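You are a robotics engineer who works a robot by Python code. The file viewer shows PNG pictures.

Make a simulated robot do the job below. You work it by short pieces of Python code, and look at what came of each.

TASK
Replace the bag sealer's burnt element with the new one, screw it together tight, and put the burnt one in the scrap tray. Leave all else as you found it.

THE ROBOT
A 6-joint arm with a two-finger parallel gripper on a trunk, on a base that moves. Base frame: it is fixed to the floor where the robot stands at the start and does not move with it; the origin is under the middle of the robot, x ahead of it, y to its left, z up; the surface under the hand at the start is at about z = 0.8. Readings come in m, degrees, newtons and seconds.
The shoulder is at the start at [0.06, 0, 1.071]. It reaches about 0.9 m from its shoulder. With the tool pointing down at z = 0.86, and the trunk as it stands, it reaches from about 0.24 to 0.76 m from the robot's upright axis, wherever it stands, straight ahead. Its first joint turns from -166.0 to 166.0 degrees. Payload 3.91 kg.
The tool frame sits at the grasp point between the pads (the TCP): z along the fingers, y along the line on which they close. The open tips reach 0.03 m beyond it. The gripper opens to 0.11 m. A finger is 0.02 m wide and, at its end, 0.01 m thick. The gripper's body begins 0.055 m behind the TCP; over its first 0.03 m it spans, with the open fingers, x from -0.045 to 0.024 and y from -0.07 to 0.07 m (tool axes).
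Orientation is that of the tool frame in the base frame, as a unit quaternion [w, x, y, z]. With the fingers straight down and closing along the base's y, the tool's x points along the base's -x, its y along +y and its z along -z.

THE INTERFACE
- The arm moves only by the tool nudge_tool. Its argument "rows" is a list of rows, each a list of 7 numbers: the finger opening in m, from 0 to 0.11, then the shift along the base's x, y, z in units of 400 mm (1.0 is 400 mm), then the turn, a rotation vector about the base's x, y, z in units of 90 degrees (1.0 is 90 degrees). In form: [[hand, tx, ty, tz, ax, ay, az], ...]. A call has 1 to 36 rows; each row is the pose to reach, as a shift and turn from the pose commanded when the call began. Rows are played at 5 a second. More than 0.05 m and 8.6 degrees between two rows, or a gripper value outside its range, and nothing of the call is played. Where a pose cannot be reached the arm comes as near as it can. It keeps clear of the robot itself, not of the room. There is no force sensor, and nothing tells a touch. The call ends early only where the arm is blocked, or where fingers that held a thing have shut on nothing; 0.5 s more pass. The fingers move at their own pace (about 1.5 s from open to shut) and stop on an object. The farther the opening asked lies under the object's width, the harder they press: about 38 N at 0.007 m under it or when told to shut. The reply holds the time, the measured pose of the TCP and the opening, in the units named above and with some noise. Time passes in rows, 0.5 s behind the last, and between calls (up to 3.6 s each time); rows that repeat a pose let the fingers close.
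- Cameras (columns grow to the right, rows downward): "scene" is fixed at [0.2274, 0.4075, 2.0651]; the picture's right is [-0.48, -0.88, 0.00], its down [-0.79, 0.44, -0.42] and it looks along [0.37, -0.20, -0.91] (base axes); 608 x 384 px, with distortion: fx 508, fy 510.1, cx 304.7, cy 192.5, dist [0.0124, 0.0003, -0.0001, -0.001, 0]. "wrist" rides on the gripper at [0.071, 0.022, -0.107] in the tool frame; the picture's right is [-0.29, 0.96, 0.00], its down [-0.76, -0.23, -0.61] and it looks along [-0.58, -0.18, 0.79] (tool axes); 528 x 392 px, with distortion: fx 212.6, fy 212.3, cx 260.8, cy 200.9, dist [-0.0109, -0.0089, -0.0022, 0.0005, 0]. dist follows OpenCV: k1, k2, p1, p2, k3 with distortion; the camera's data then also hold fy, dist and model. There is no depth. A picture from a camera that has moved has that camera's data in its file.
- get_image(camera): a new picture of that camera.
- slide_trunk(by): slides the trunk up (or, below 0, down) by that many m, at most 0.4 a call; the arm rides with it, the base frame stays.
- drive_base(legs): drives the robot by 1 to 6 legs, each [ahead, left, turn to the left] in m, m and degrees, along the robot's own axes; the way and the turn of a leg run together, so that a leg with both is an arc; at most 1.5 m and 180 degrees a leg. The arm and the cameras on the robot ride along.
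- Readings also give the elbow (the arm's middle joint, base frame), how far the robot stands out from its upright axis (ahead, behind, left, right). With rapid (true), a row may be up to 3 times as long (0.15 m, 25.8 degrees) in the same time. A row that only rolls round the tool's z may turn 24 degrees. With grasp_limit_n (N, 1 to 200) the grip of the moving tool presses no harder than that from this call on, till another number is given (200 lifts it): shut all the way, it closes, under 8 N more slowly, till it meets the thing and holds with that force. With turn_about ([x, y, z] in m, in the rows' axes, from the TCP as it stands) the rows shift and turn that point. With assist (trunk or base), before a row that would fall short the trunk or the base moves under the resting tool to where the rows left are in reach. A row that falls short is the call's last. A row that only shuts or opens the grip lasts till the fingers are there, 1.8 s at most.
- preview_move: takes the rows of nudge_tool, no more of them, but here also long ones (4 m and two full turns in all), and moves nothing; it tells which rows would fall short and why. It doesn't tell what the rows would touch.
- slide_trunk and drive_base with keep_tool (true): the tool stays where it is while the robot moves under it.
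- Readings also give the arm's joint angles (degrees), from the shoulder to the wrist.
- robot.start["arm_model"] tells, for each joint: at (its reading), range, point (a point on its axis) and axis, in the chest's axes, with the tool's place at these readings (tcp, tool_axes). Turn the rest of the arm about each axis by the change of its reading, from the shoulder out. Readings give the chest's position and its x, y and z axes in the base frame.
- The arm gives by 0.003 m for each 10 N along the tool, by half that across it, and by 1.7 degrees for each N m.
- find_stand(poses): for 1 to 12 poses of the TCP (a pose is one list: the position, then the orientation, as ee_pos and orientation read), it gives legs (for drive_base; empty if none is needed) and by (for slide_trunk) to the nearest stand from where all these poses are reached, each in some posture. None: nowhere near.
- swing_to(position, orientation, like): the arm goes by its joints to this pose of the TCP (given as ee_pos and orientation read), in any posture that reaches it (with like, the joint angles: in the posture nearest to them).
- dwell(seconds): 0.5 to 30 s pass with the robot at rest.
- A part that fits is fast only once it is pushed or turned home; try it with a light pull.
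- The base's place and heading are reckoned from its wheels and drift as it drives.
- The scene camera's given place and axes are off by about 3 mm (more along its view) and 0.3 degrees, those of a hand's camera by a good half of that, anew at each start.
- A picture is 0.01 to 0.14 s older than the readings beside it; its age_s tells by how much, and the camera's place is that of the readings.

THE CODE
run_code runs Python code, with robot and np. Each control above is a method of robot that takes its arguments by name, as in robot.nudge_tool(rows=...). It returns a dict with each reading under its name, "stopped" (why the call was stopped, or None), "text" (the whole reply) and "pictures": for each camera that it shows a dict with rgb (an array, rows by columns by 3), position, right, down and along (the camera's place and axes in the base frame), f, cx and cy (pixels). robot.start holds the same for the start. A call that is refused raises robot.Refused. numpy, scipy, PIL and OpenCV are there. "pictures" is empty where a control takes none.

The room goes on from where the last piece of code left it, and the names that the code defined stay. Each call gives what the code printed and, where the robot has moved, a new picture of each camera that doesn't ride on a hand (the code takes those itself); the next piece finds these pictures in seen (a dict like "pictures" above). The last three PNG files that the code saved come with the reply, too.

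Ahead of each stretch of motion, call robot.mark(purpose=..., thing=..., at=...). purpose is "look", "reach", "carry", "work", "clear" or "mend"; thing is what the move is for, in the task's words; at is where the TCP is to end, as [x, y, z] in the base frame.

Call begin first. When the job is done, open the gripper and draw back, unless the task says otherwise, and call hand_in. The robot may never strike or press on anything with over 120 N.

Request:
begin()

```text
The code runs in /workdir/runs/start0.
time: 0.0
ee_pos: [0.4849, 0.045, 1.0751]
orientation: [0.0, 0.001, 1.0, 0.0]
gripper_width: 0.1099
joint angles: [-6.1, 23.6, 0.0, 85.2, 0.0, 71.3, 6.1]
elbow: [0.1756, 0.014, 1.4182]
trunk travel left (down, up): [-0.511, 0.079]
robot x, y, heading: [0.0021, -0.0001, -0.0]
stands out: [0.53, 0.296, 0.296, 0.296]
chest position: [0.0, 0.0009, 1.0712]
chest axes: [[1.0, 0.0, -0.0006], [0.0, 1.0, -0.0005], [0.0006, 0.0005, 1.0]]
at 0 s; pictures: scene
```

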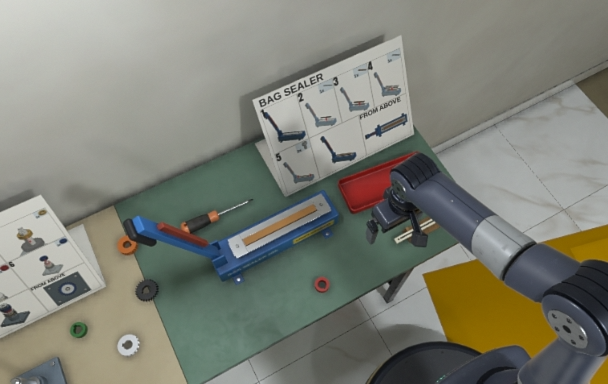

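```python
from PIL import Image
import cv2
print({k:v for k,v in robot.start.items() if k not in('pictures',)})
s=robot.get_image(camera='scene'); w=robot.get_image(camera='wrist')
print(s.keys()); print(s['text']); print(w['text'])
S=s['pictures']['scene']; W=w['pictures']['wrist']
print({k:v for k,v in W.items() if k!='rgb'})
print({k:v for k,v in S.items() if k!='rgb'})
def up(rgb,box,k,name):
    im=Image.fromarray(rgb).crop(box)
    im=im.resize((int(im.width*k),int(im.height*k)),Image.BICUBIC); im.save(name)
up(S['rgb'],(240,25,430,205),6,'card.png')
up(S['rgb'],(110,140,460,320),4,'sealer.png')
up(W['rgb'],(0,0,528,392),2.5,'wrist.png')
```

```text
{'stopped': None, 'text': 'time: 0.0\nee_pos: [0.4849, 0.045, 1.0751]\norientation: [0.0, 0.001, 1.0, 0.0]\ngripper_width: 0.1099\njoint angles: [-6.1, 23.6, 0.0, 85.2, 0.0, 71.3, 6.1]\nelbow: [0.1756, 0.014, 1.4182]\ntrunk travel left (down, up): [-0.511, 0.079]\nrobot x, y, heading: [0.0021, -0.0001, -0.0]\nstands out: [0.53, 0.296, 0.296, 0.296]\nchest position: [0.0, 0.0009, 1.0712]\nchest axes: [[1.0, 0.0, -0.0006], [0.0, 1.0, -0.0005], [0.0006, 0.0005, 1.0]]', 'time': 0.0, 'ee_pos': [0.4849, 0.045, 1.0751], 'orientation': [0.0, 0.001, 1.0, 0.0], 'gripper_width': 0.1099, 'joint angles': [-6.1, 23.6, 0.0, 85.2, 0.0, 71.3, 6.1], 'elbow': [0.1756, 0.014, 1.4182], 'trunk travel left (down, up)': [-0.511, 0.079], 'robot x, y, heading': [0.0021, -0.0001, -0.0], 'stands out': [0.53, 0.296, 0.296, 0.296], 'chest position': [0.0, 0.0009, 1.0712], 'chest axes': [[1.0, 0.0, -0.0006], [0.0, 1.0, -0.0005], [0.0006, 0.0005, 1.0]], 'arm_model': {'at': [-6.06, 23.59, 0.0, 85.16, 0.0, 71.25, 6.06], 'range': [[-164.0, 164.0], [-84.0, 118.0], [0.0, 0.0], [2.0, 152.0], [-164.0, 164.0], [-115.0, 115.0], [-172.0, 172.0]], 'point': [[0.0594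, -0.0005, -0.1654], [0.0593, -0.0006, 0.0002], [0.1027, 0.004, 0.1003], [0.1766, 0.0117, 0.3459], [0.2683, 0.0215, 0.283], [0.4835, 0.0444, 0.2097], [0.4836, 0.0444, 0.1397]], 'axis': [[0.0006, 0.0005, -1.0], [-0.1056, 0.9944, 0.0005], [0.0, 0.0, 0.0], [-0.1056, 0.9944, 0.0005], [0.9418, 0.1002, -0.3208], [-0.1056, 0.9944, 0.0004], [0.0006, 0.0005, -1.0]], 'slides': [False, False, False, False, False, False, False], 'tcp': [0.4837, 0.0445, 0.0047], 'tool_axes': [[-1.0, 0.0, -0.0006], [0.0, 1.0, 0.0005], [0.0006, 0.0005, -1.0]]}}
dict_keys(['stopped', 'text', 'taken', 'pictures'])
taken
taken
{'position': array([0.415 , 0.0662, 1.1812]), 'right': array([ 0.2894,  0.9572, -0.001 ]), 'down': array([ 0.7599, -0.229 ,  0.6083]), 'along': array([ 0.582 , -0.1769, -0.7937]), 'f': 212.6, 'cx': 260.8, 'cy': 200.9, 'fy': 212.3, 'dist': array([-0.0109, -0.0089, -0.0022,  0.0005,  0.    ]), 'model': 'radial', 'age_s': 0.042}
{'position': array([0.2274, 0.4075, 2.0651]), 'right': array([-0.482 , -0.8762,  0.    ]), 'down': array([-0.794 ,  0.4367, -0.4229]), 'along': array([ 0.3706, -0.2038, -0.9062]), 'f': 508.0, 'cx': 304.7, 'cy': 192.5, 'fy': 510.1, 'dist': array([ 0.0124,  0.0003, -0.0001, -0.001 ,  0.    ]), 'model': 'radial', 'age_s': 0.088}
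at 0 s; pictures: card.png, sealer.png, wrist.png
```

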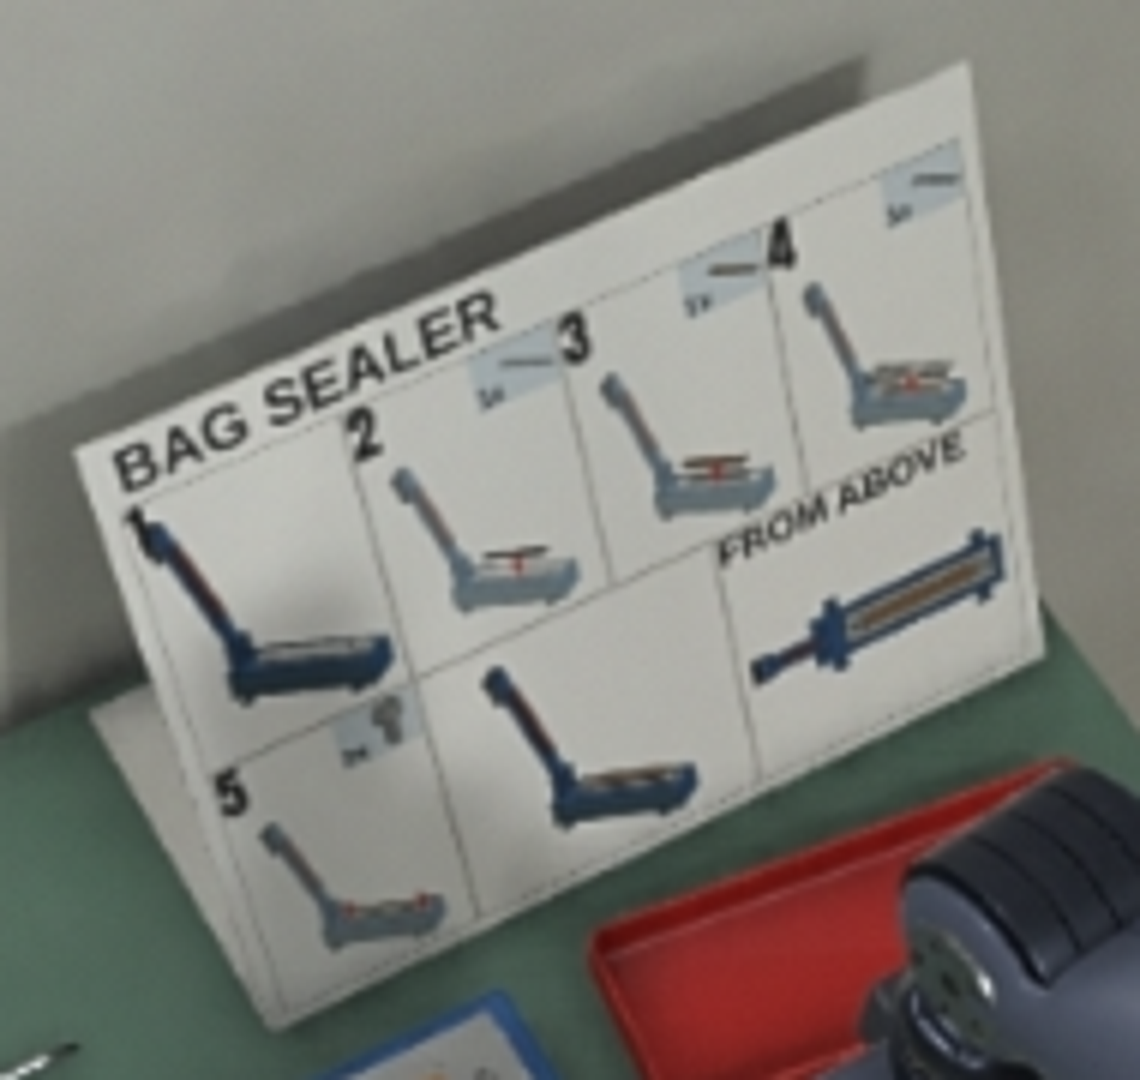

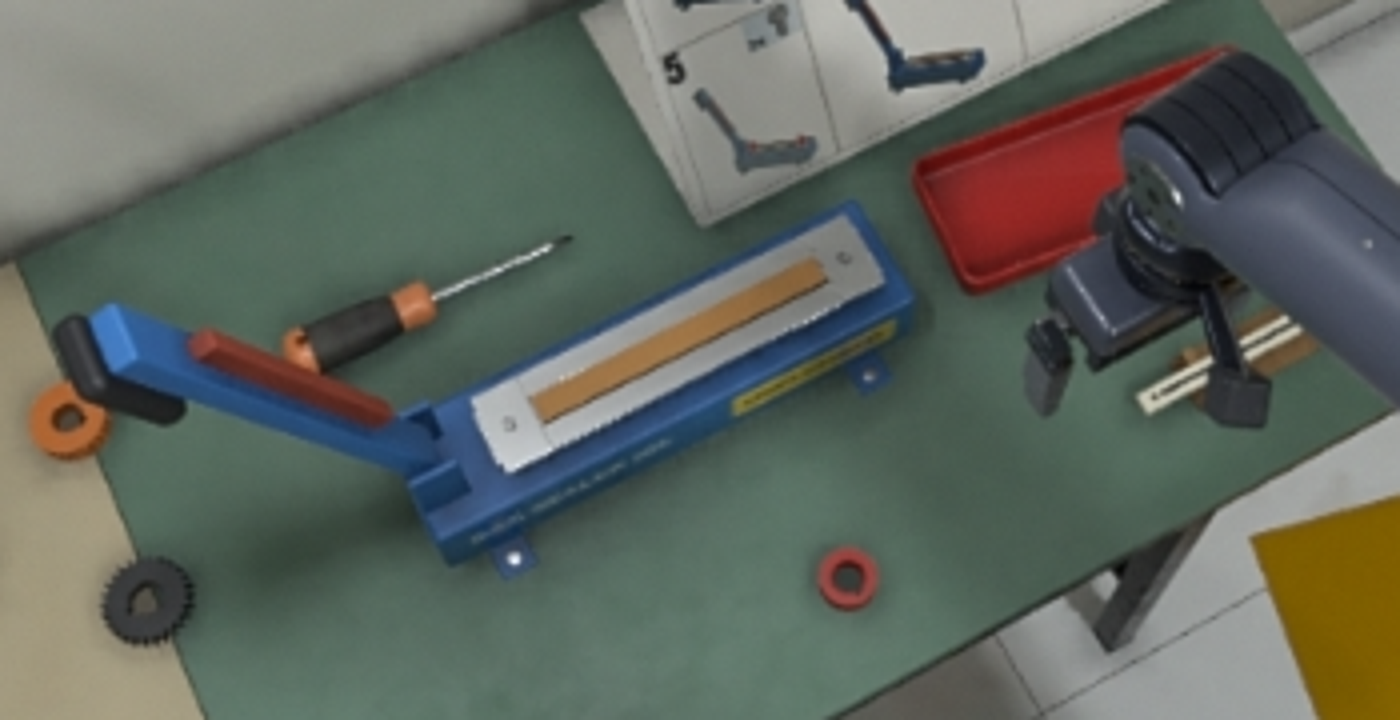

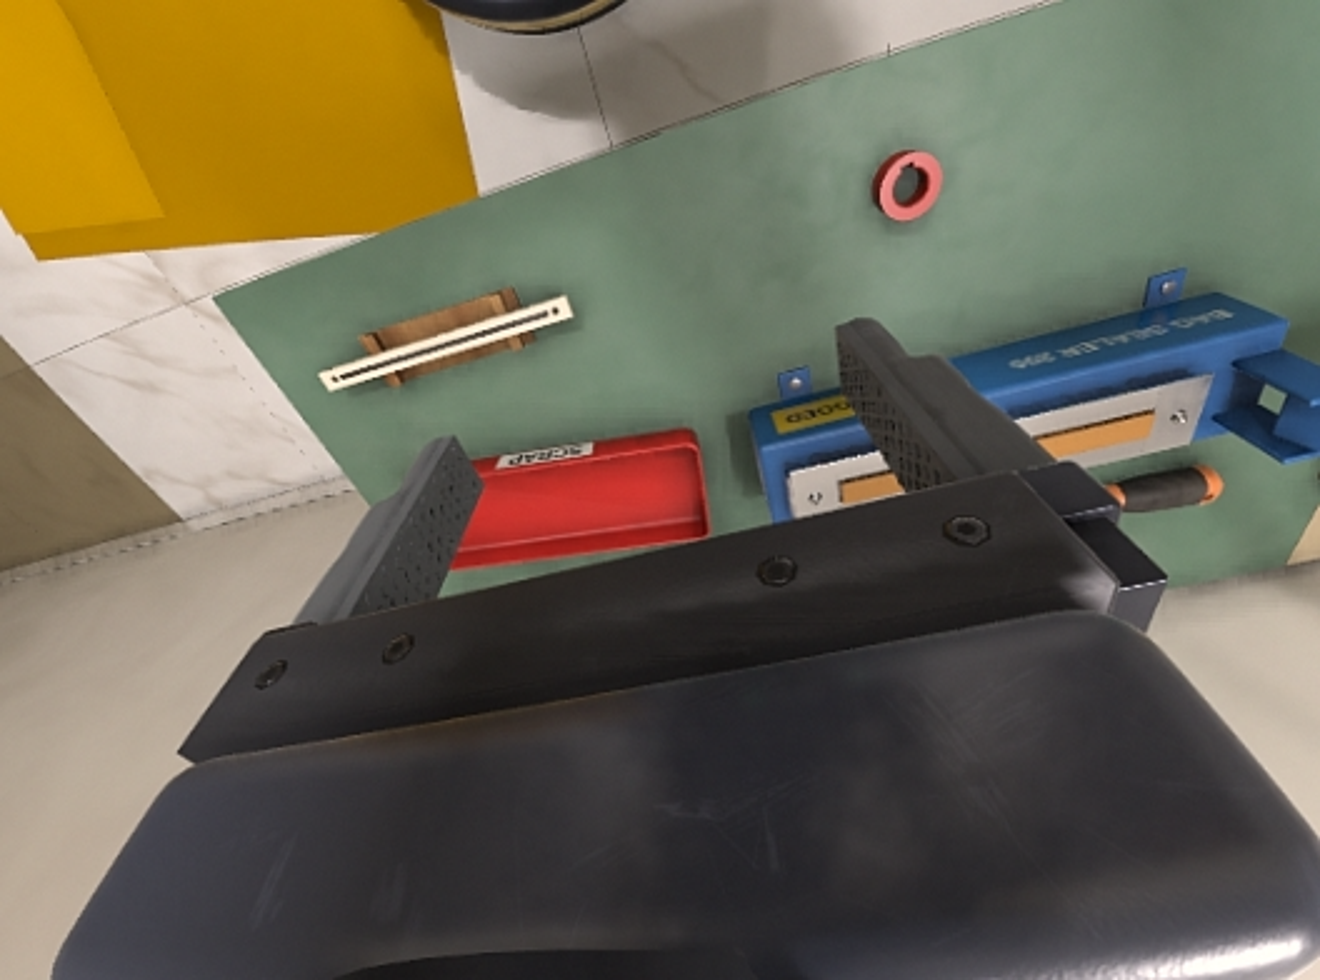

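```python
from scipy.spatial.transform import Rotation as Rot
def grab(cam,n=8):
    ims=[];P=[]
    for i in range(n):
        p=robot.get_image(camera=cam)['pictures'][cam]; ims.append(p['rgb'].astype(np.float32)); P.append(p)
    c=dict(P[-1]); c['rgb']=np.clip(np.mean(ims,0)+.5,0,255).astype(np.uint8); c['flt']=np.mean(ims,0)
    for k in('position','right','down','along'): c[k]=np.mean([p[k] for p in P],0)
    return c
def Kd(c): return np.array([[c['f'],0,c['cx']],[0,c['fy'],c['cy']],[0,0,1.]]),np.array(c['dist'],float)
def Rc(c):
    R=np.array([c['right'],c['down'],c['along']],float); u,_,v=np.linalg.svd(R); return u@v
def proj(c,X):
    X=np.atleast_2d(np.array(X,float)); Y=(X-c['position'])@Rc(c).T
    x=Y[:,0]/Y[:,2];y=Y[:,1]/Y[:,2];k1,k2,p1,p2,k3=c['dist'];r2=x*x+y*y
    d=1+k1*r2+k2*r2*r2+k3*r2**3
    xd=x*d+2*p1*x*y+p2*(r2+2*x*x); yd=y*d+p1*(r2+2*y*y)+2*p2*x*y
    o=np.stack([c['f']*xd+c['cx'],c['fy']*yd+c['cy']],1)
    o[(Y[:,2]<=0)|(r2>4)]=-1e4
    return o
def ray(c,uv):
    K,D=Kd(c); p=cv2.undistortPoints(np.array(uv,float).reshape(-1,1,2),K,D).reshape(2)
    d=Rc(c).T@np.array([p[0],p[1],1]); return d/np.linalg.norm(d)
def onz(c,uv,z):
    d=ray(c,uv); return c['position']+d*(z-c['position'][2])/d[2]
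def tri(*obs):
    A=np.zeros((3,3));b=np.zeros(3)
    for c,uv in obs:
        d=ray(c,uv);M=np.eye(3)-np.outer(d,d);A+=M;b+=M@c['position']
    X=np.linalg.solve(A,b); return X,[np.round(proj(c,X)[0]-uv,2) for c,uv in obs]
from PIL import ImageDraw
def zoom(c,box,k,name,step=10,pts=(),gamma=1):
    rgb=c['rgb'] if gamma==1 else (255*(c['flt']/255)**gamma).astype(np.uint8)
    im=Image.fromarray(rgb).crop(box); im=im.resize((int(im.width*k),int(im.height*k)),Image.BICUBIC)
    d=ImageDraw.Draw(im)
    for u in range(-(-box[0]//step)*step,box[2],step):
        x=(u-box[0]+.5)*k; d.line([x,0,x,8],fill='yellow'); d.text((x+2,8),str(u),fill='yellow')
    for v in range(-(-box[1]//step)*step,box[3],step):
        y=(v-box[1]+.5)*k; d.line([0,y,8,y],fill='yellow'); d.text((10,y-5),str(v),fill='yellow')
    for p in pts:
        x=(p[0]-box[0]+.5)*k;y=(p[1]-box[1]+.5)*k; d.line([x-5,y,x+5,y],fill='magenta');d.line([x,y-5,x,y+5],fill='magenta')
    im.save(name)
def unz(box,k,x,y): return np.array([x/k+box[0]-.5,y/k+box[1]-.5])
def ortho(c,z,xr,yr,res,name=None,step=0.02,gamma=1):
    # picture: up = +x, right = -y
    xs=np.arange(xr[1],xr[0],-res); ys=np.arange(yr[1],yr[0],-res)
    X,Y=np.meshgrid(xs,ys,indexing='ij'); uv=proj(c,np.stack([X.ravel(),Y.ravel(),np.full(X.size,z)],1)).astype(np.float32)
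    rgb=c['rgb'] if gamma==1 else (255*(c['flt']/255)**gamma).astype(np.uint8)
    o=cv2.remap(rgb,uv[:,0].reshape(X.shape),uv[:,1].reshape(X.shape),cv2.INTER_CUBIC)
    im=Image.fromarray(o);d=ImageDraw.Draw(im)
    gx=np.arange(np.ceil(xr[0]/step)*step,xr[1],step);gy=np.arange(np.ceil(yr[0]/step)*step,yr[1],step)
    for x in gx: d.text((2,(xr[1]-x)/res-5),'%.3f'%x,fill='yellow')
    for y in gy: d.text(((yr[1]-y)/res-12,2),'%.3f'%y,fill='yellow')
    for x in gx:
        for y in gy:
            a=(yr[1]-y)/res;b=(xr[1]-x)/res; d.line([a-2,b,a+2,b],fill='cyan');d.line([a,b-2,a,b+2],fill='cyan')
    if name: im.save(name)
    return o
np.set_printoptions(precision=4,suppress=True)
S0=grab('scene',16);W0=grab('wrist',16)
zoom(S0,(170,180,350,300),8,'a.png')
zoom(W0,(280,40,528,230),6,'b.png')
zoom(W0,(110,100,300,240),7,'c.png')
```

```text
at 0 s; pictures: a.png, b.png, c.png
```

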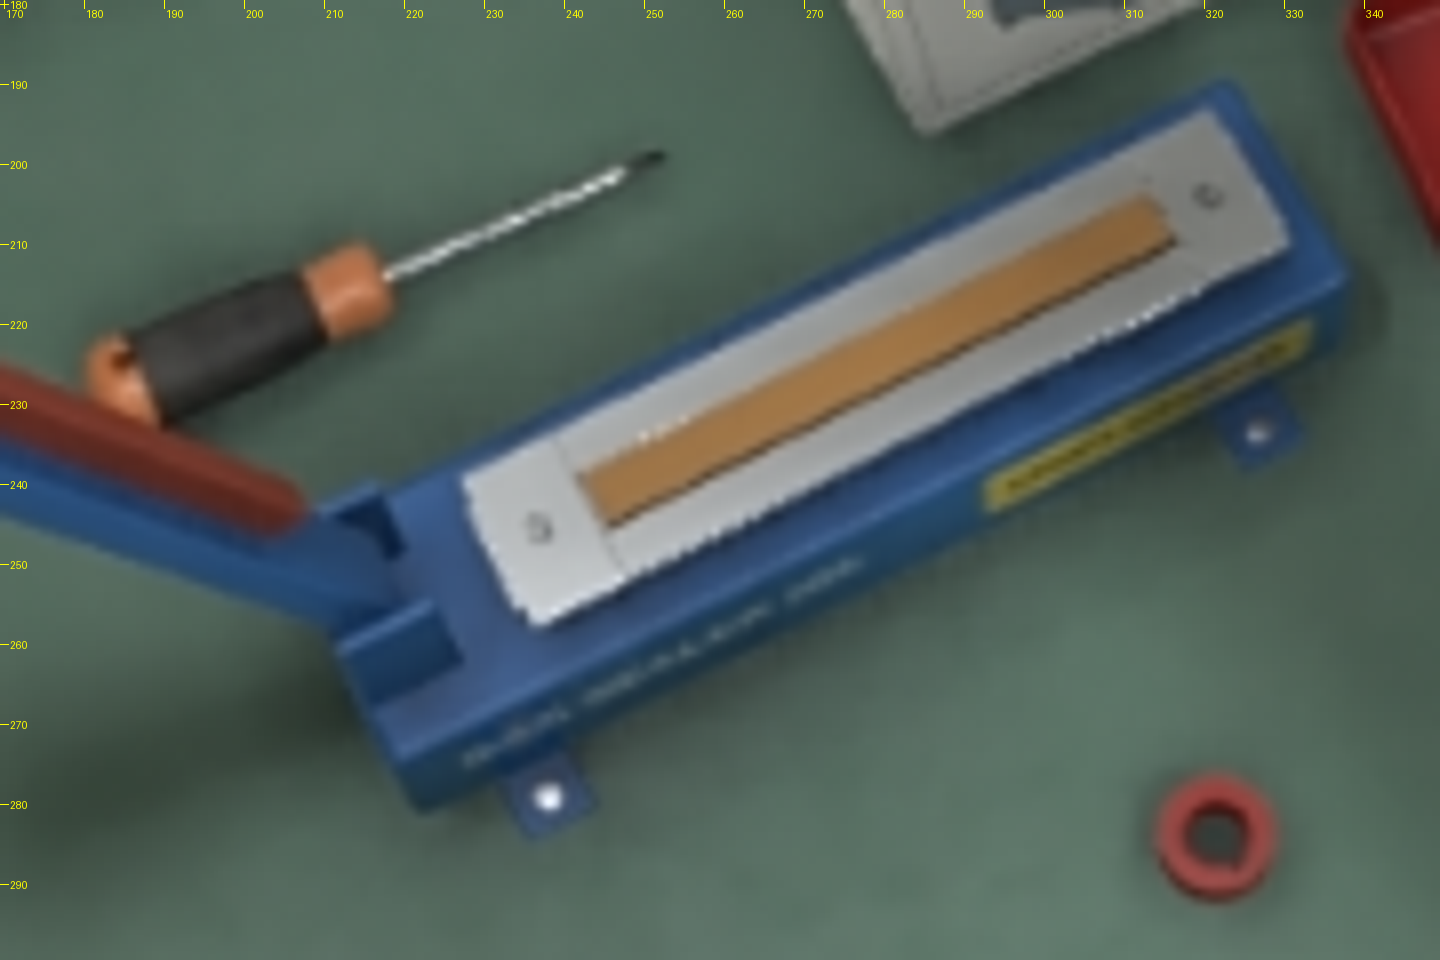

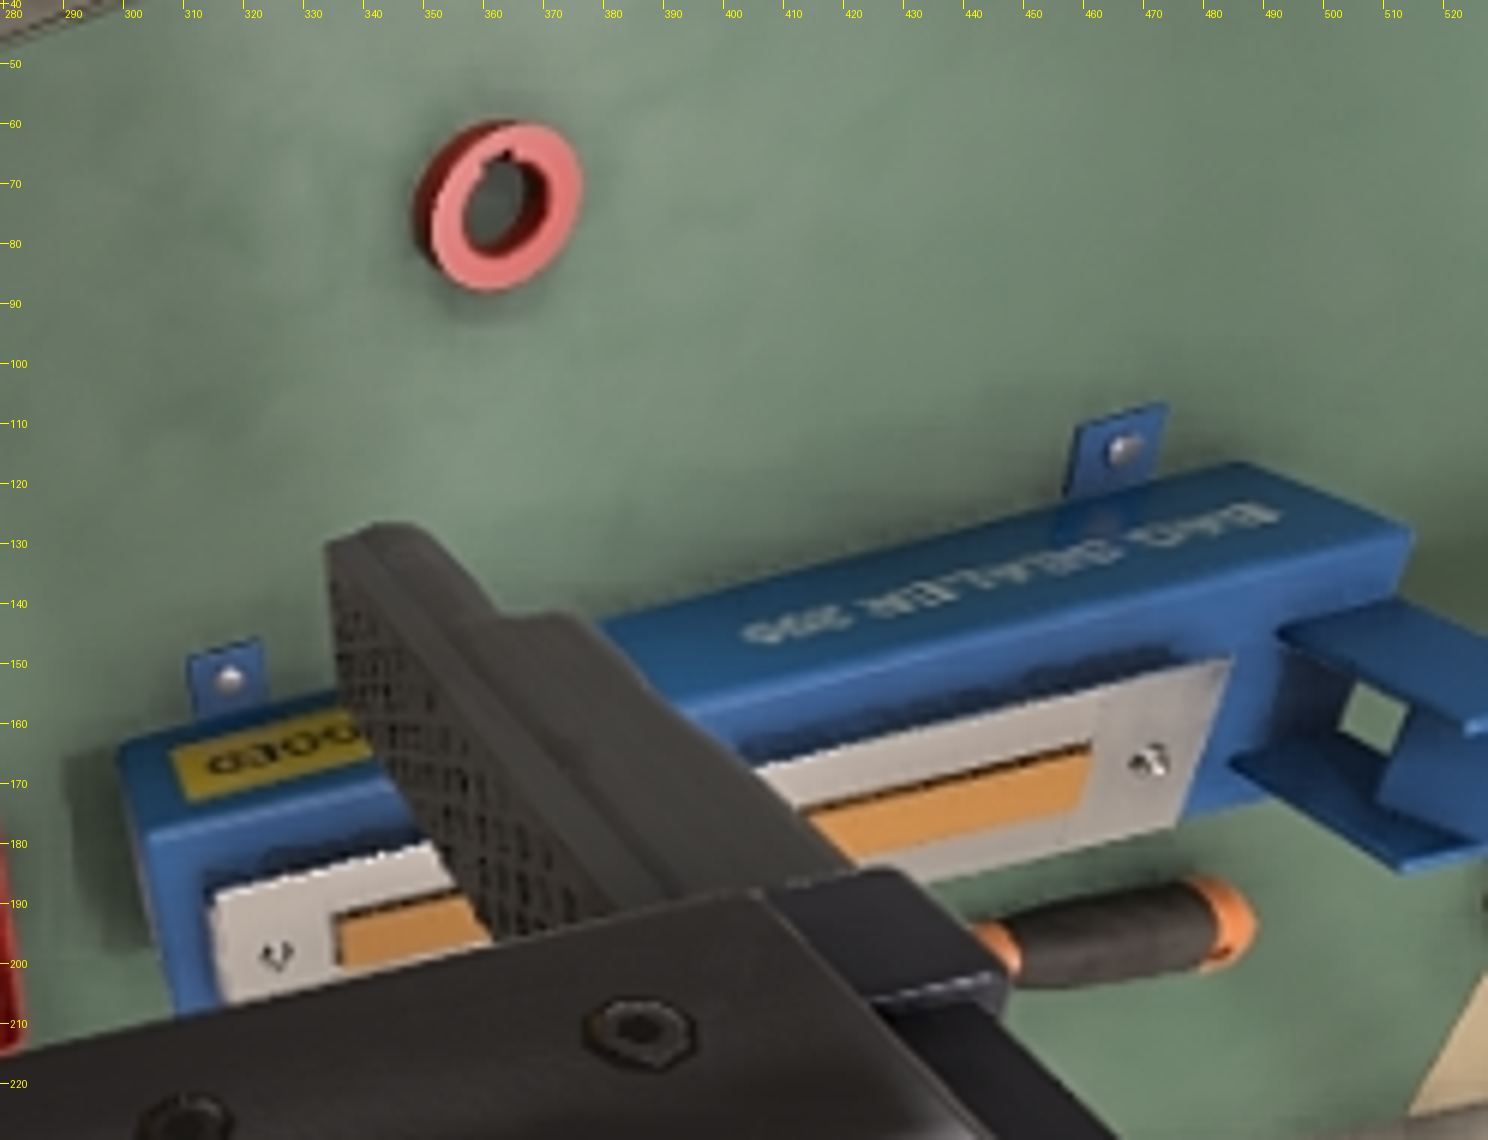

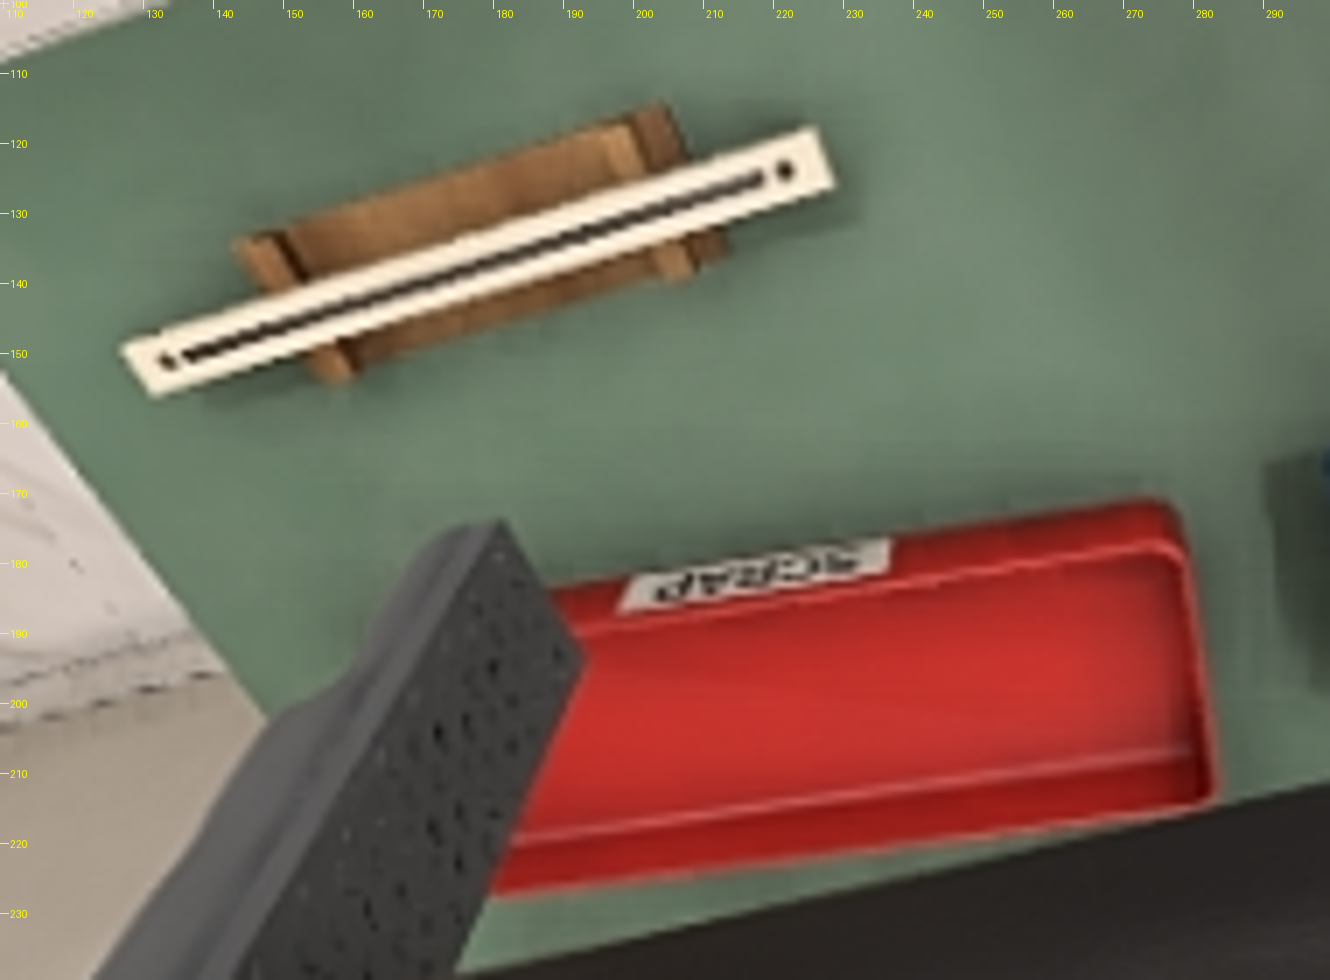

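```python
A=lambda x,y:(S0,unz((170,180),8,x,y)); B=lambda x,y:(W0,unz((280,40),6,x,y)); C=lambda x,y:(W0,unz((110,100),7,x,y))
for n,a,b in [('screwR',A(1208,196),B(276,955)),('screwL',A(539,528),B(1150,762)),('boltR',A(1259,432),B(229,680)),('boltL',A(548,797),B(1125,449)),
 ('ring',A(1216,834),B(506,206)),('frame nr',A(1291,241),B(216,892)),('frame nl',A(535,628),B(1232,657)),('body nl',A(403,757),B(1413,530)),('body nr',A(1347,273),B(150,835)),
 ('body nl bottom',A(422,813),B(1242,461)),('win nl',A(606,530),B(1092,740)),('win nr',A(1181,242),B(332,914)),('frame fl',A(461,478),B(1176,825))]:
    print(n,*tri(a,b))
ortho(S0,0.8,(0.3,0.95),(-0.35,0.7),0.0007,'a.png',0.05)
ortho(S0,0.815,(0.68,0.85),(0.2,0.5),0.00025,'b.png',0.02)
ortho(W0,0.82,(0.35,0.75),(-0.3,0.5),0.0006,'c.png',0.05)
```

```text
screwR [0.6724 0.1148 0.8659] [array([ 0.49, -1.4 ]), array([ 1.14, -1.76])]
screwL [0.6733 0.3541 0.8699] [array([-0.04, -1.07]), array([ 0.66, -1.56])]
boltR [0.6198 0.1235 0.7837] [array([ 0.05, -1.24]), array([ 0.51, -1.64])]
boltL [0.6185 0.3878 0.7927] [array([-0.16, -0.77]), array([ 0.31, -1.19])]
ring [0.5026 0.2077 0.7973] [array([-0.1 , -0.21]), array([-0.03, -0.41])]
frame nr [0.6457 0.0997 0.8643] [array([ 0.31, -1.01]), array([ 0.79, -1.33])]
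frame nl [0.6459 0.369  0.8678] [array([-0.11, -1.16]), array([ 0.69, -1.8 ])]
body nl [0.6321 0.4222 0.8529] [array([-0.09, -0.53]), array([ 0.28, -0.85])]
body nr [0.6337 0.0848 0.8445] [array([ 0.22, -0.81]), array([ 0.57, -1.06])]
body nl bottom [0.6331 0.4253 0.7919] [array([-0.13, -0.64]), array([ 0.27, -0.97])]
win nl [0.6622 0.3365 0.8692] [array([-0.03, -0.77]), array([ 0.46, -1.14])]
win nr [0.6615 0.1315 0.8672] [array([ 0.28, -1.04]), array([ 0.77, -1.36])]
frame fl [0.6996 0.3683 0.8692] [array([-0.  , -0.92]), array([ 0.59, -1.28])]
at 0 s; pictures: a.png, b.png, c.png
```

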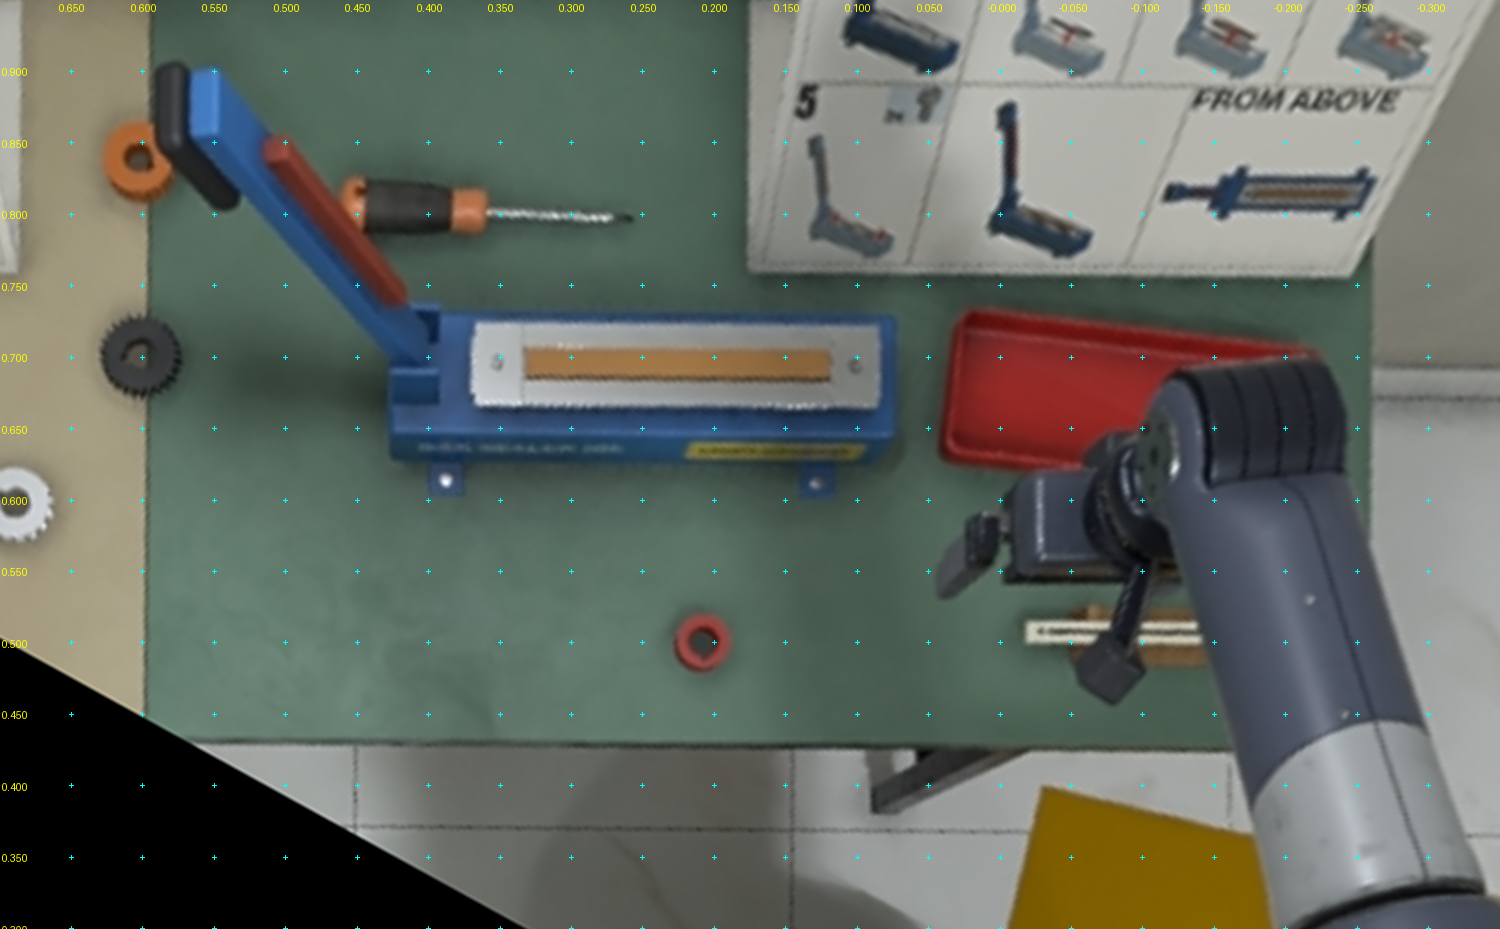

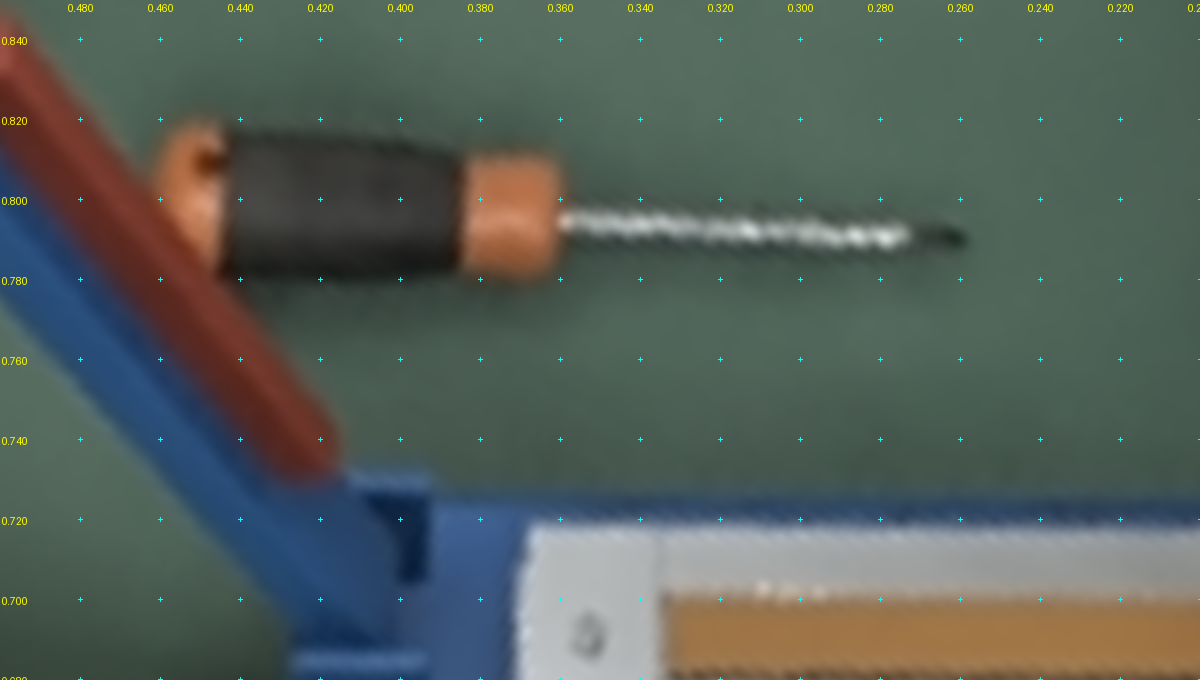

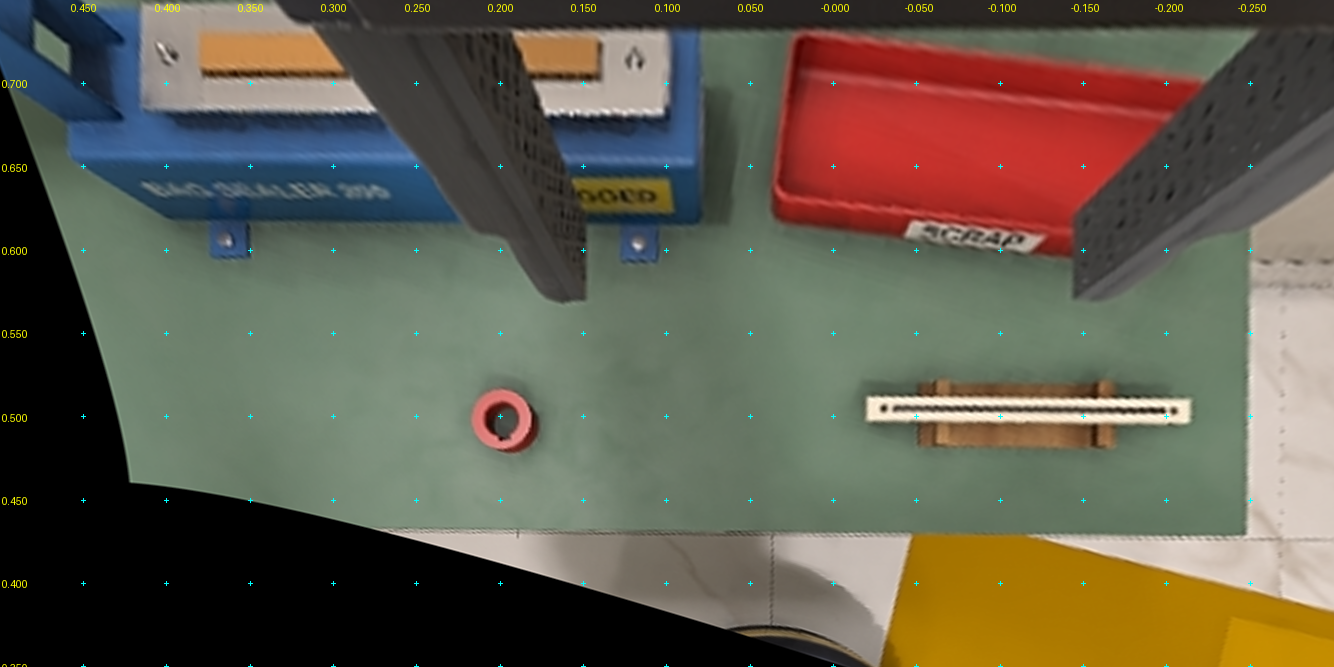

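```python
def onx(c,uv,x):
    d=ray(c,uv); return c['position']+d*(x-c['position'][0])/d[0]
zoom(S0,(110,200,240,290),10,'a.png')
zoom(S0,(350,140,470,260),9,'b.png')
zoom(S0,(0,150,260,384),4,'c.png',20)
am=robot.start['arm_model']
def fk(q,chest=np.array([0,0,1.0712]),yaw=0):
    T=np.eye(4);pts=[]
    for i in range(7):
        a=np.array(am['axis'][i]);p=np.array(am['point'][i])
        pts.append((T@np.r_[p,1])[:3])
        if np.linalg.norm(a)<.5: continue
        R=Rot.from_rotvec(a/np.linalg.norm(a)*np.radians(q[i]-am['at'][i])).as_matrix()
        M=np.eye(4);M[:3,:3]=R;M[:3,3]=p-R@p;T=T@M
    Z=Rot.from_euler('z',yaw,degrees=True).as_matrix()
    return Z@(T@np.r_[am['tcp'],1])[:3]+chest,Z@T[:3,:3]@np.array(am['tool_axes']).T,np.array(pts)@Z.T+chest
from scipy.optimize import least_squares
def ik(p,R,q0,chest,yaw=0):
    idx=[0,1,3,4,5,6]
    def f(x):
        q=np.zeros(7);q[idx]=x;P,RR,_=fk(q,chest,yaw)
        return np.r_[(P-p)*5,Rot.from_matrix(RR@R.T).as_rotvec()]
    r=least_squares(f,np.array(q0,float)[idx]);q=np.zeros(7);q[idx]=r.x
    return q,np.linalg.norm(r.fun)
def quat(R):
    x,y,z,w=Rot.from_matrix(R).as_quat();return [float(w),float(x),float(y),float(z)]
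def Rq(q): return Rot.from_quat([q[1],q[2],q[3],q[0]]).as_matrix()
def Rpick(az,th):
    d=np.array([np.cos(np.radians(az)),np.sin(np.radians(az)),0]);t=np.radians(th)
    z=d*np.cos(t)-np.array([0,0,1])*np.sin(t);x=d*np.sin(t)+np.array([0,0,1])*np.cos(t)
    return np.stack([x,np.cross(z,x),z],1)
for by in(0.5,0.58,0.65):
  for bx in (0.08,0.12):
    ch=np.array([bx,by,1.0712])
    q,e=ik(np.array([0.8,0.44,0.822]),Rpick(-92,25),[0,70,0,50,-80,80,0],ch);print(bx,by,q.round(0),e);print(fk(q,ch)[2][3:6])
```

```text
0.08 0.5 [-11. 102.   0.   3. -63.  95. -71.] 6.276899429370179e-10
[[0.4953 0.5667 1.0248]
 [0.5896 0.5846 0.968 ]
 [0.8065 0.6257 0.9086]]
0.12 0.5 [-11.  90.   0.  30. -62.  88. -57.] 8.511313026436638e-13
[[0.5361 0.5712 1.1029]
 [0.6126 0.5866 1.0231]
 [0.8064 0.6257 0.9086]]
0.08 0.58 [ -4.  97.   0.  13. -65.  87. -69.] 3.563283336152711e-09
[[0.5033 0.6046 1.0552]
 [0.5932 0.6109 0.9892]
 [0.8065 0.6257 0.9086]]
0.12 0.58 [ -4.  88.   0.  35. -66.  82. -58.] 8.629773019868083e-08
[[0.5409 0.606  1.1158]
 [0.6149 0.6115 1.0323]
 [0.8064 0.6257 0.9086]]
0.08 0.65 [  2.  97.   0.  14. -67.  81. -71.] 1.7867418169086594e-09
[[0.5041 0.6364 1.0578]
 [0.5935 0.6332 0.9911]
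 [0.8065 0.6257 0.9086]]
0.12 0.65 [  2.  88.   0.  36. -69.  77. -60.] 7.022400829896954e-08
[[0.5414 0.6356 1.1171]
 [0.6151 0.6329 1.0333]
 [0.8064 0.6257 0.9086]]
at 0 s; pictures: a.png, b.png, c.png
```

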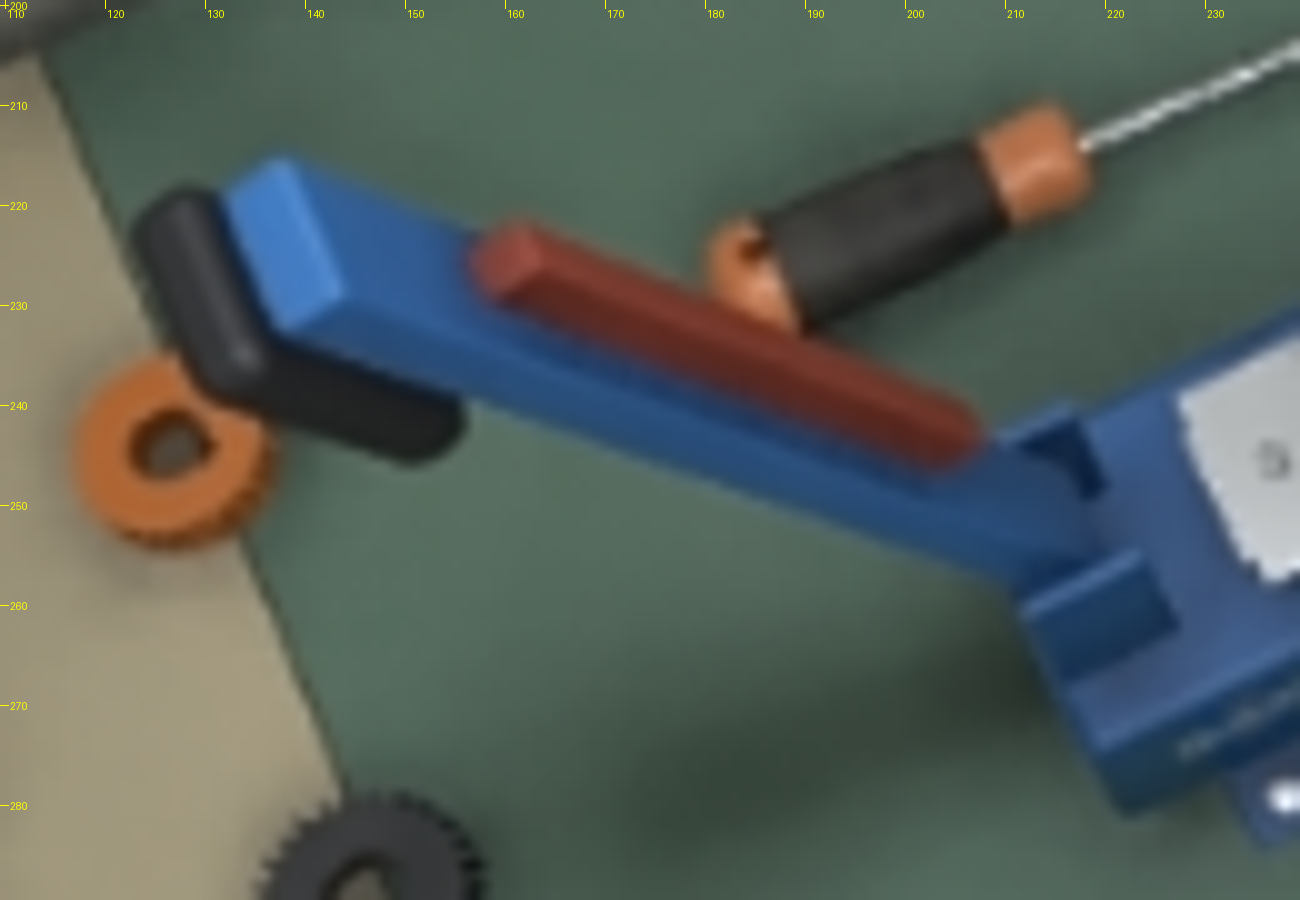

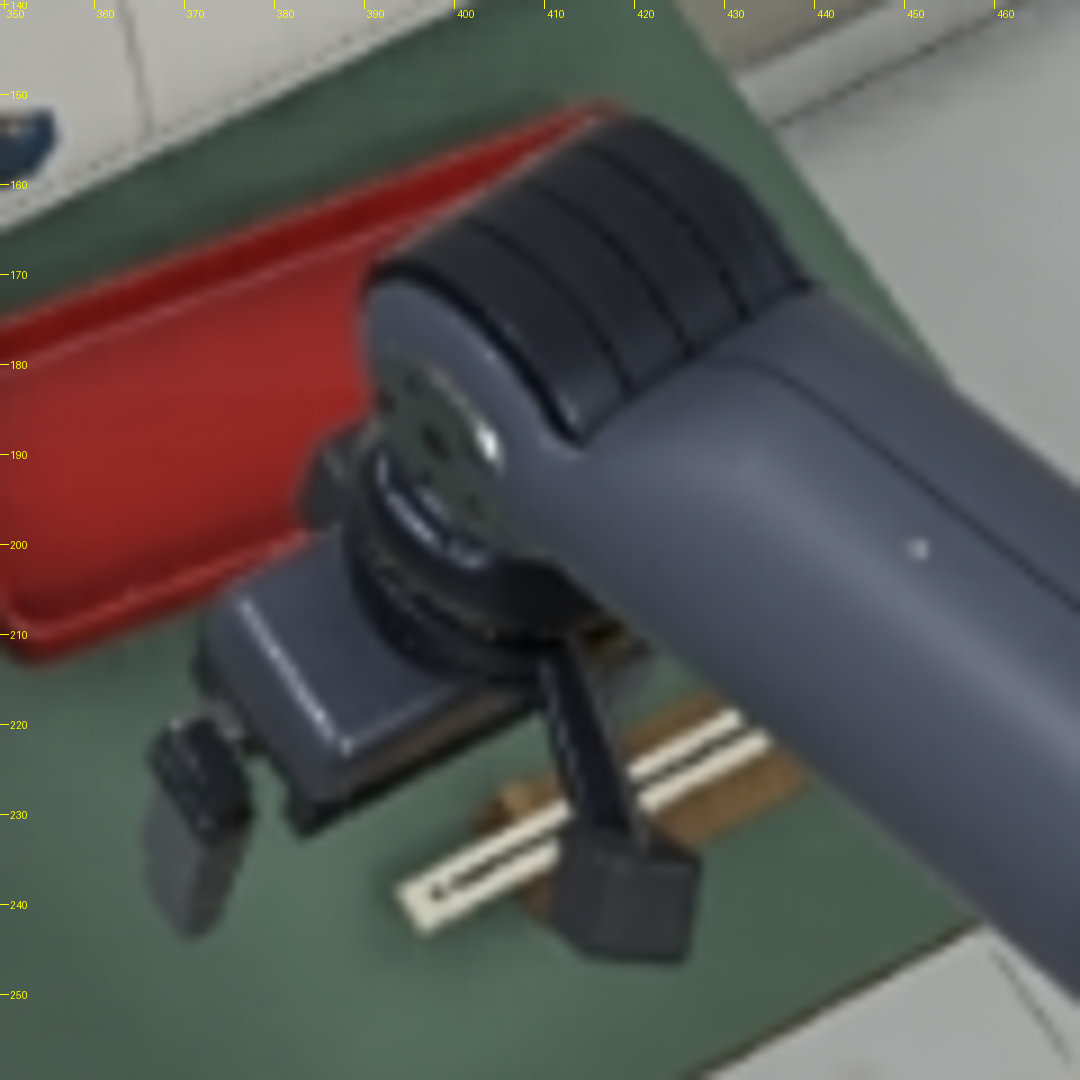

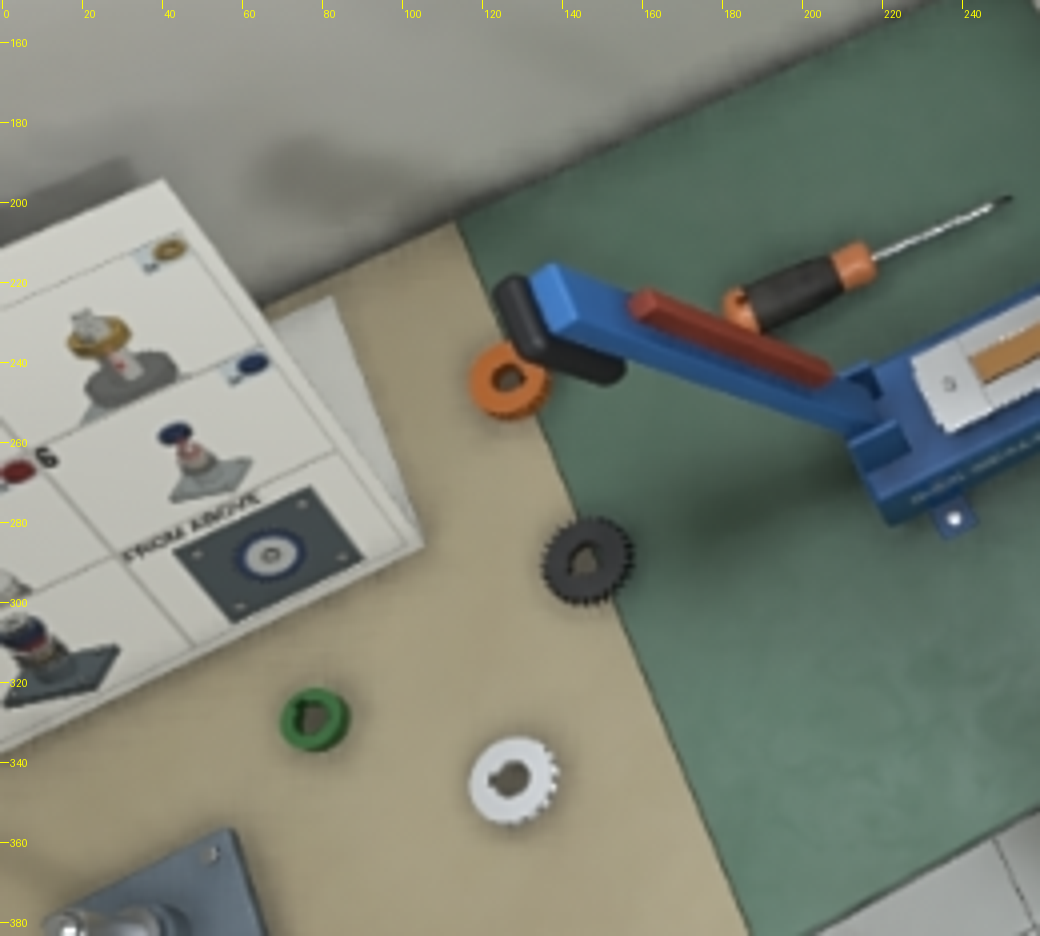

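```python
U=lambda x,y:unz((110,200),10,x,y)
xc=onz(S0,unz((170,180),8,539,528),0.872)[0];print(xc)
for n,p in [('top inner mid',U(317,227)),('top outer mid',U(252,262)),('grip top outer',U(175,305)),('pad top inner',U(535,248)),('pad low inner',U(965,445))]:
    print(n,onx(S0,p,xc))
print('grip low near',onx(S0,U(425,462),xc-0.021))
print('near edges',onx(S0,U(347,295),xc-0.015),onx(S0,U(283,335),xc-0.015),onx(S0,U(1015,582),xc-0.015),onx(S0,U(1140,550),xc-0.022))
U=lambda x,y:unz((0,150),4,x,y)
print('left card',onz(S0,U(423,545),0.8),onz(S0,U(332,297),0.8))
def ony(c,uv,y):
    d=ray(c,uv); return c['position']+d*(y-c['position'][1])/d[1]
print('left card top',ony(S0,U(163,180),onz(S0,U(423,545),0.8)[1]))
U=lambda x,y:unz((240,25),6,x,y)
b=onz(S0,U(275,1030),0.8);b2=onz(S0,U(1043,657),0.8);print('card',b,b2,ony(S0,U(75,450),b[1]),ony(S0,U(967,62),b2[1]))
U=lambda x,y:unz((350,140),9,x,y)
print('bump',onz(S0,U(315,440),1.075+0.115)-[0.485,0.045,1.075],'body',onz(S0,U(240,590),1.075+0.10)-[0.485,0.045,1.075],onz(S0,U(345,750),1.075+0.10)-[0.485,0.045,1.075])
print('cam',[onz(S0,U(*p),1.075+0.12)-[0.485,0.045,1.075] for p in[(690,965),(590,960),(700,850),(545,920)]])
print('wrist',[onz(S0,U(*p),1.28)-[0.485,0.045,1.075] for p in[(435,440)]])
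```

```text
0.6699475200954238
top inner mid [0.6699 0.5026 1.2055]
top outer mid [0.6699 0.5155 1.2041]
grip top outer [0.6699 0.5309 1.2019]
pad top inner [0.6699 0.4729 1.1588]
pad low inner [0.6699 0.4193 0.9716]
grip low near [0.6489 0.5093 1.1389]
near edges [0.6549 0.5026 1.2056] [0.6549 0.5158 1.2022] [0.6549 0.4235 0.9183] [0.6479 0.3945 0.9181]
left card [0.7606 0.6887 0.8   ] [0.9497 0.6854 0.8   ]
left card top [0.9167 0.6887 1.0511]
card [0.7606 0.1747 0.8   ] [ 0.7562 -0.2433  0.8   ] [0.9104 0.1747 1.063 ] [ 0.9049 -0.2433  1.0636]
bump [0.0344 0.0281 0.115 ] body [0.0174 0.0553 0.1   ] [-0.024   0.0555  0.1   ]
cam [array([-0.1012,  0.0269,  0.12  ]), array([-0.0907,  0.0438,  0.12  ]), array([-0.082 ,  0.0112,  0.12  ]), array([-0.0793,  0.047 ,  0.12  ])]
wrist [array([-0.0066,  0.0425,  0.205 ])]
at 0 s; pictures: none, as the robot has not moved
```

```python
P=[robot.get_image(camera='wrist') for i in range(6)]
for p in P: print(p['pictures']['wrist']['position'],p['pictures']['wrist']['along'],p['taken'],p['pictures']['wrist']['age_s'])
print(np.std([p['pictures']['wrist']['rgb'].astype(float) for p in P],0).mean())
print(repr(P[0]['pictures']['wrist']['position'].tolist()))
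print([m for m in dir(robot) if not m.startswith('_')])
print(robot.preview_move(rows=[[0.08,0,0,0,0,0,1.0]]))
```

```text
[0.415  0.0662 1.1812] [ 0.582  -0.1769 -0.7937]  0.042
[0.415  0.0662 1.1812] [ 0.582  -0.1769 -0.7937]  0.042
[0.415  0.0662 1.1812] [ 0.582  -0.1769 -0.7937]  0.042
[0.415  0.0662 1.1812] [ 0.582  -0.1769 -0.7937]  0.042
[0.415  0.0662 1.1812] [ 0.582  -0.1769 -0.7937]  0.042
[0.415  0.0662 1.1812] [ 0.582  -0.1769 -0.7937]  0.042
2.0990093287995357
[0.415, 0.0662, 1.1812]
['Refused', 'start']
{'stopped': None, 'text': 'every row is in reach', 'every row is in reach': '', 'pictures': {}}
at 0 s; pictures: scene
```

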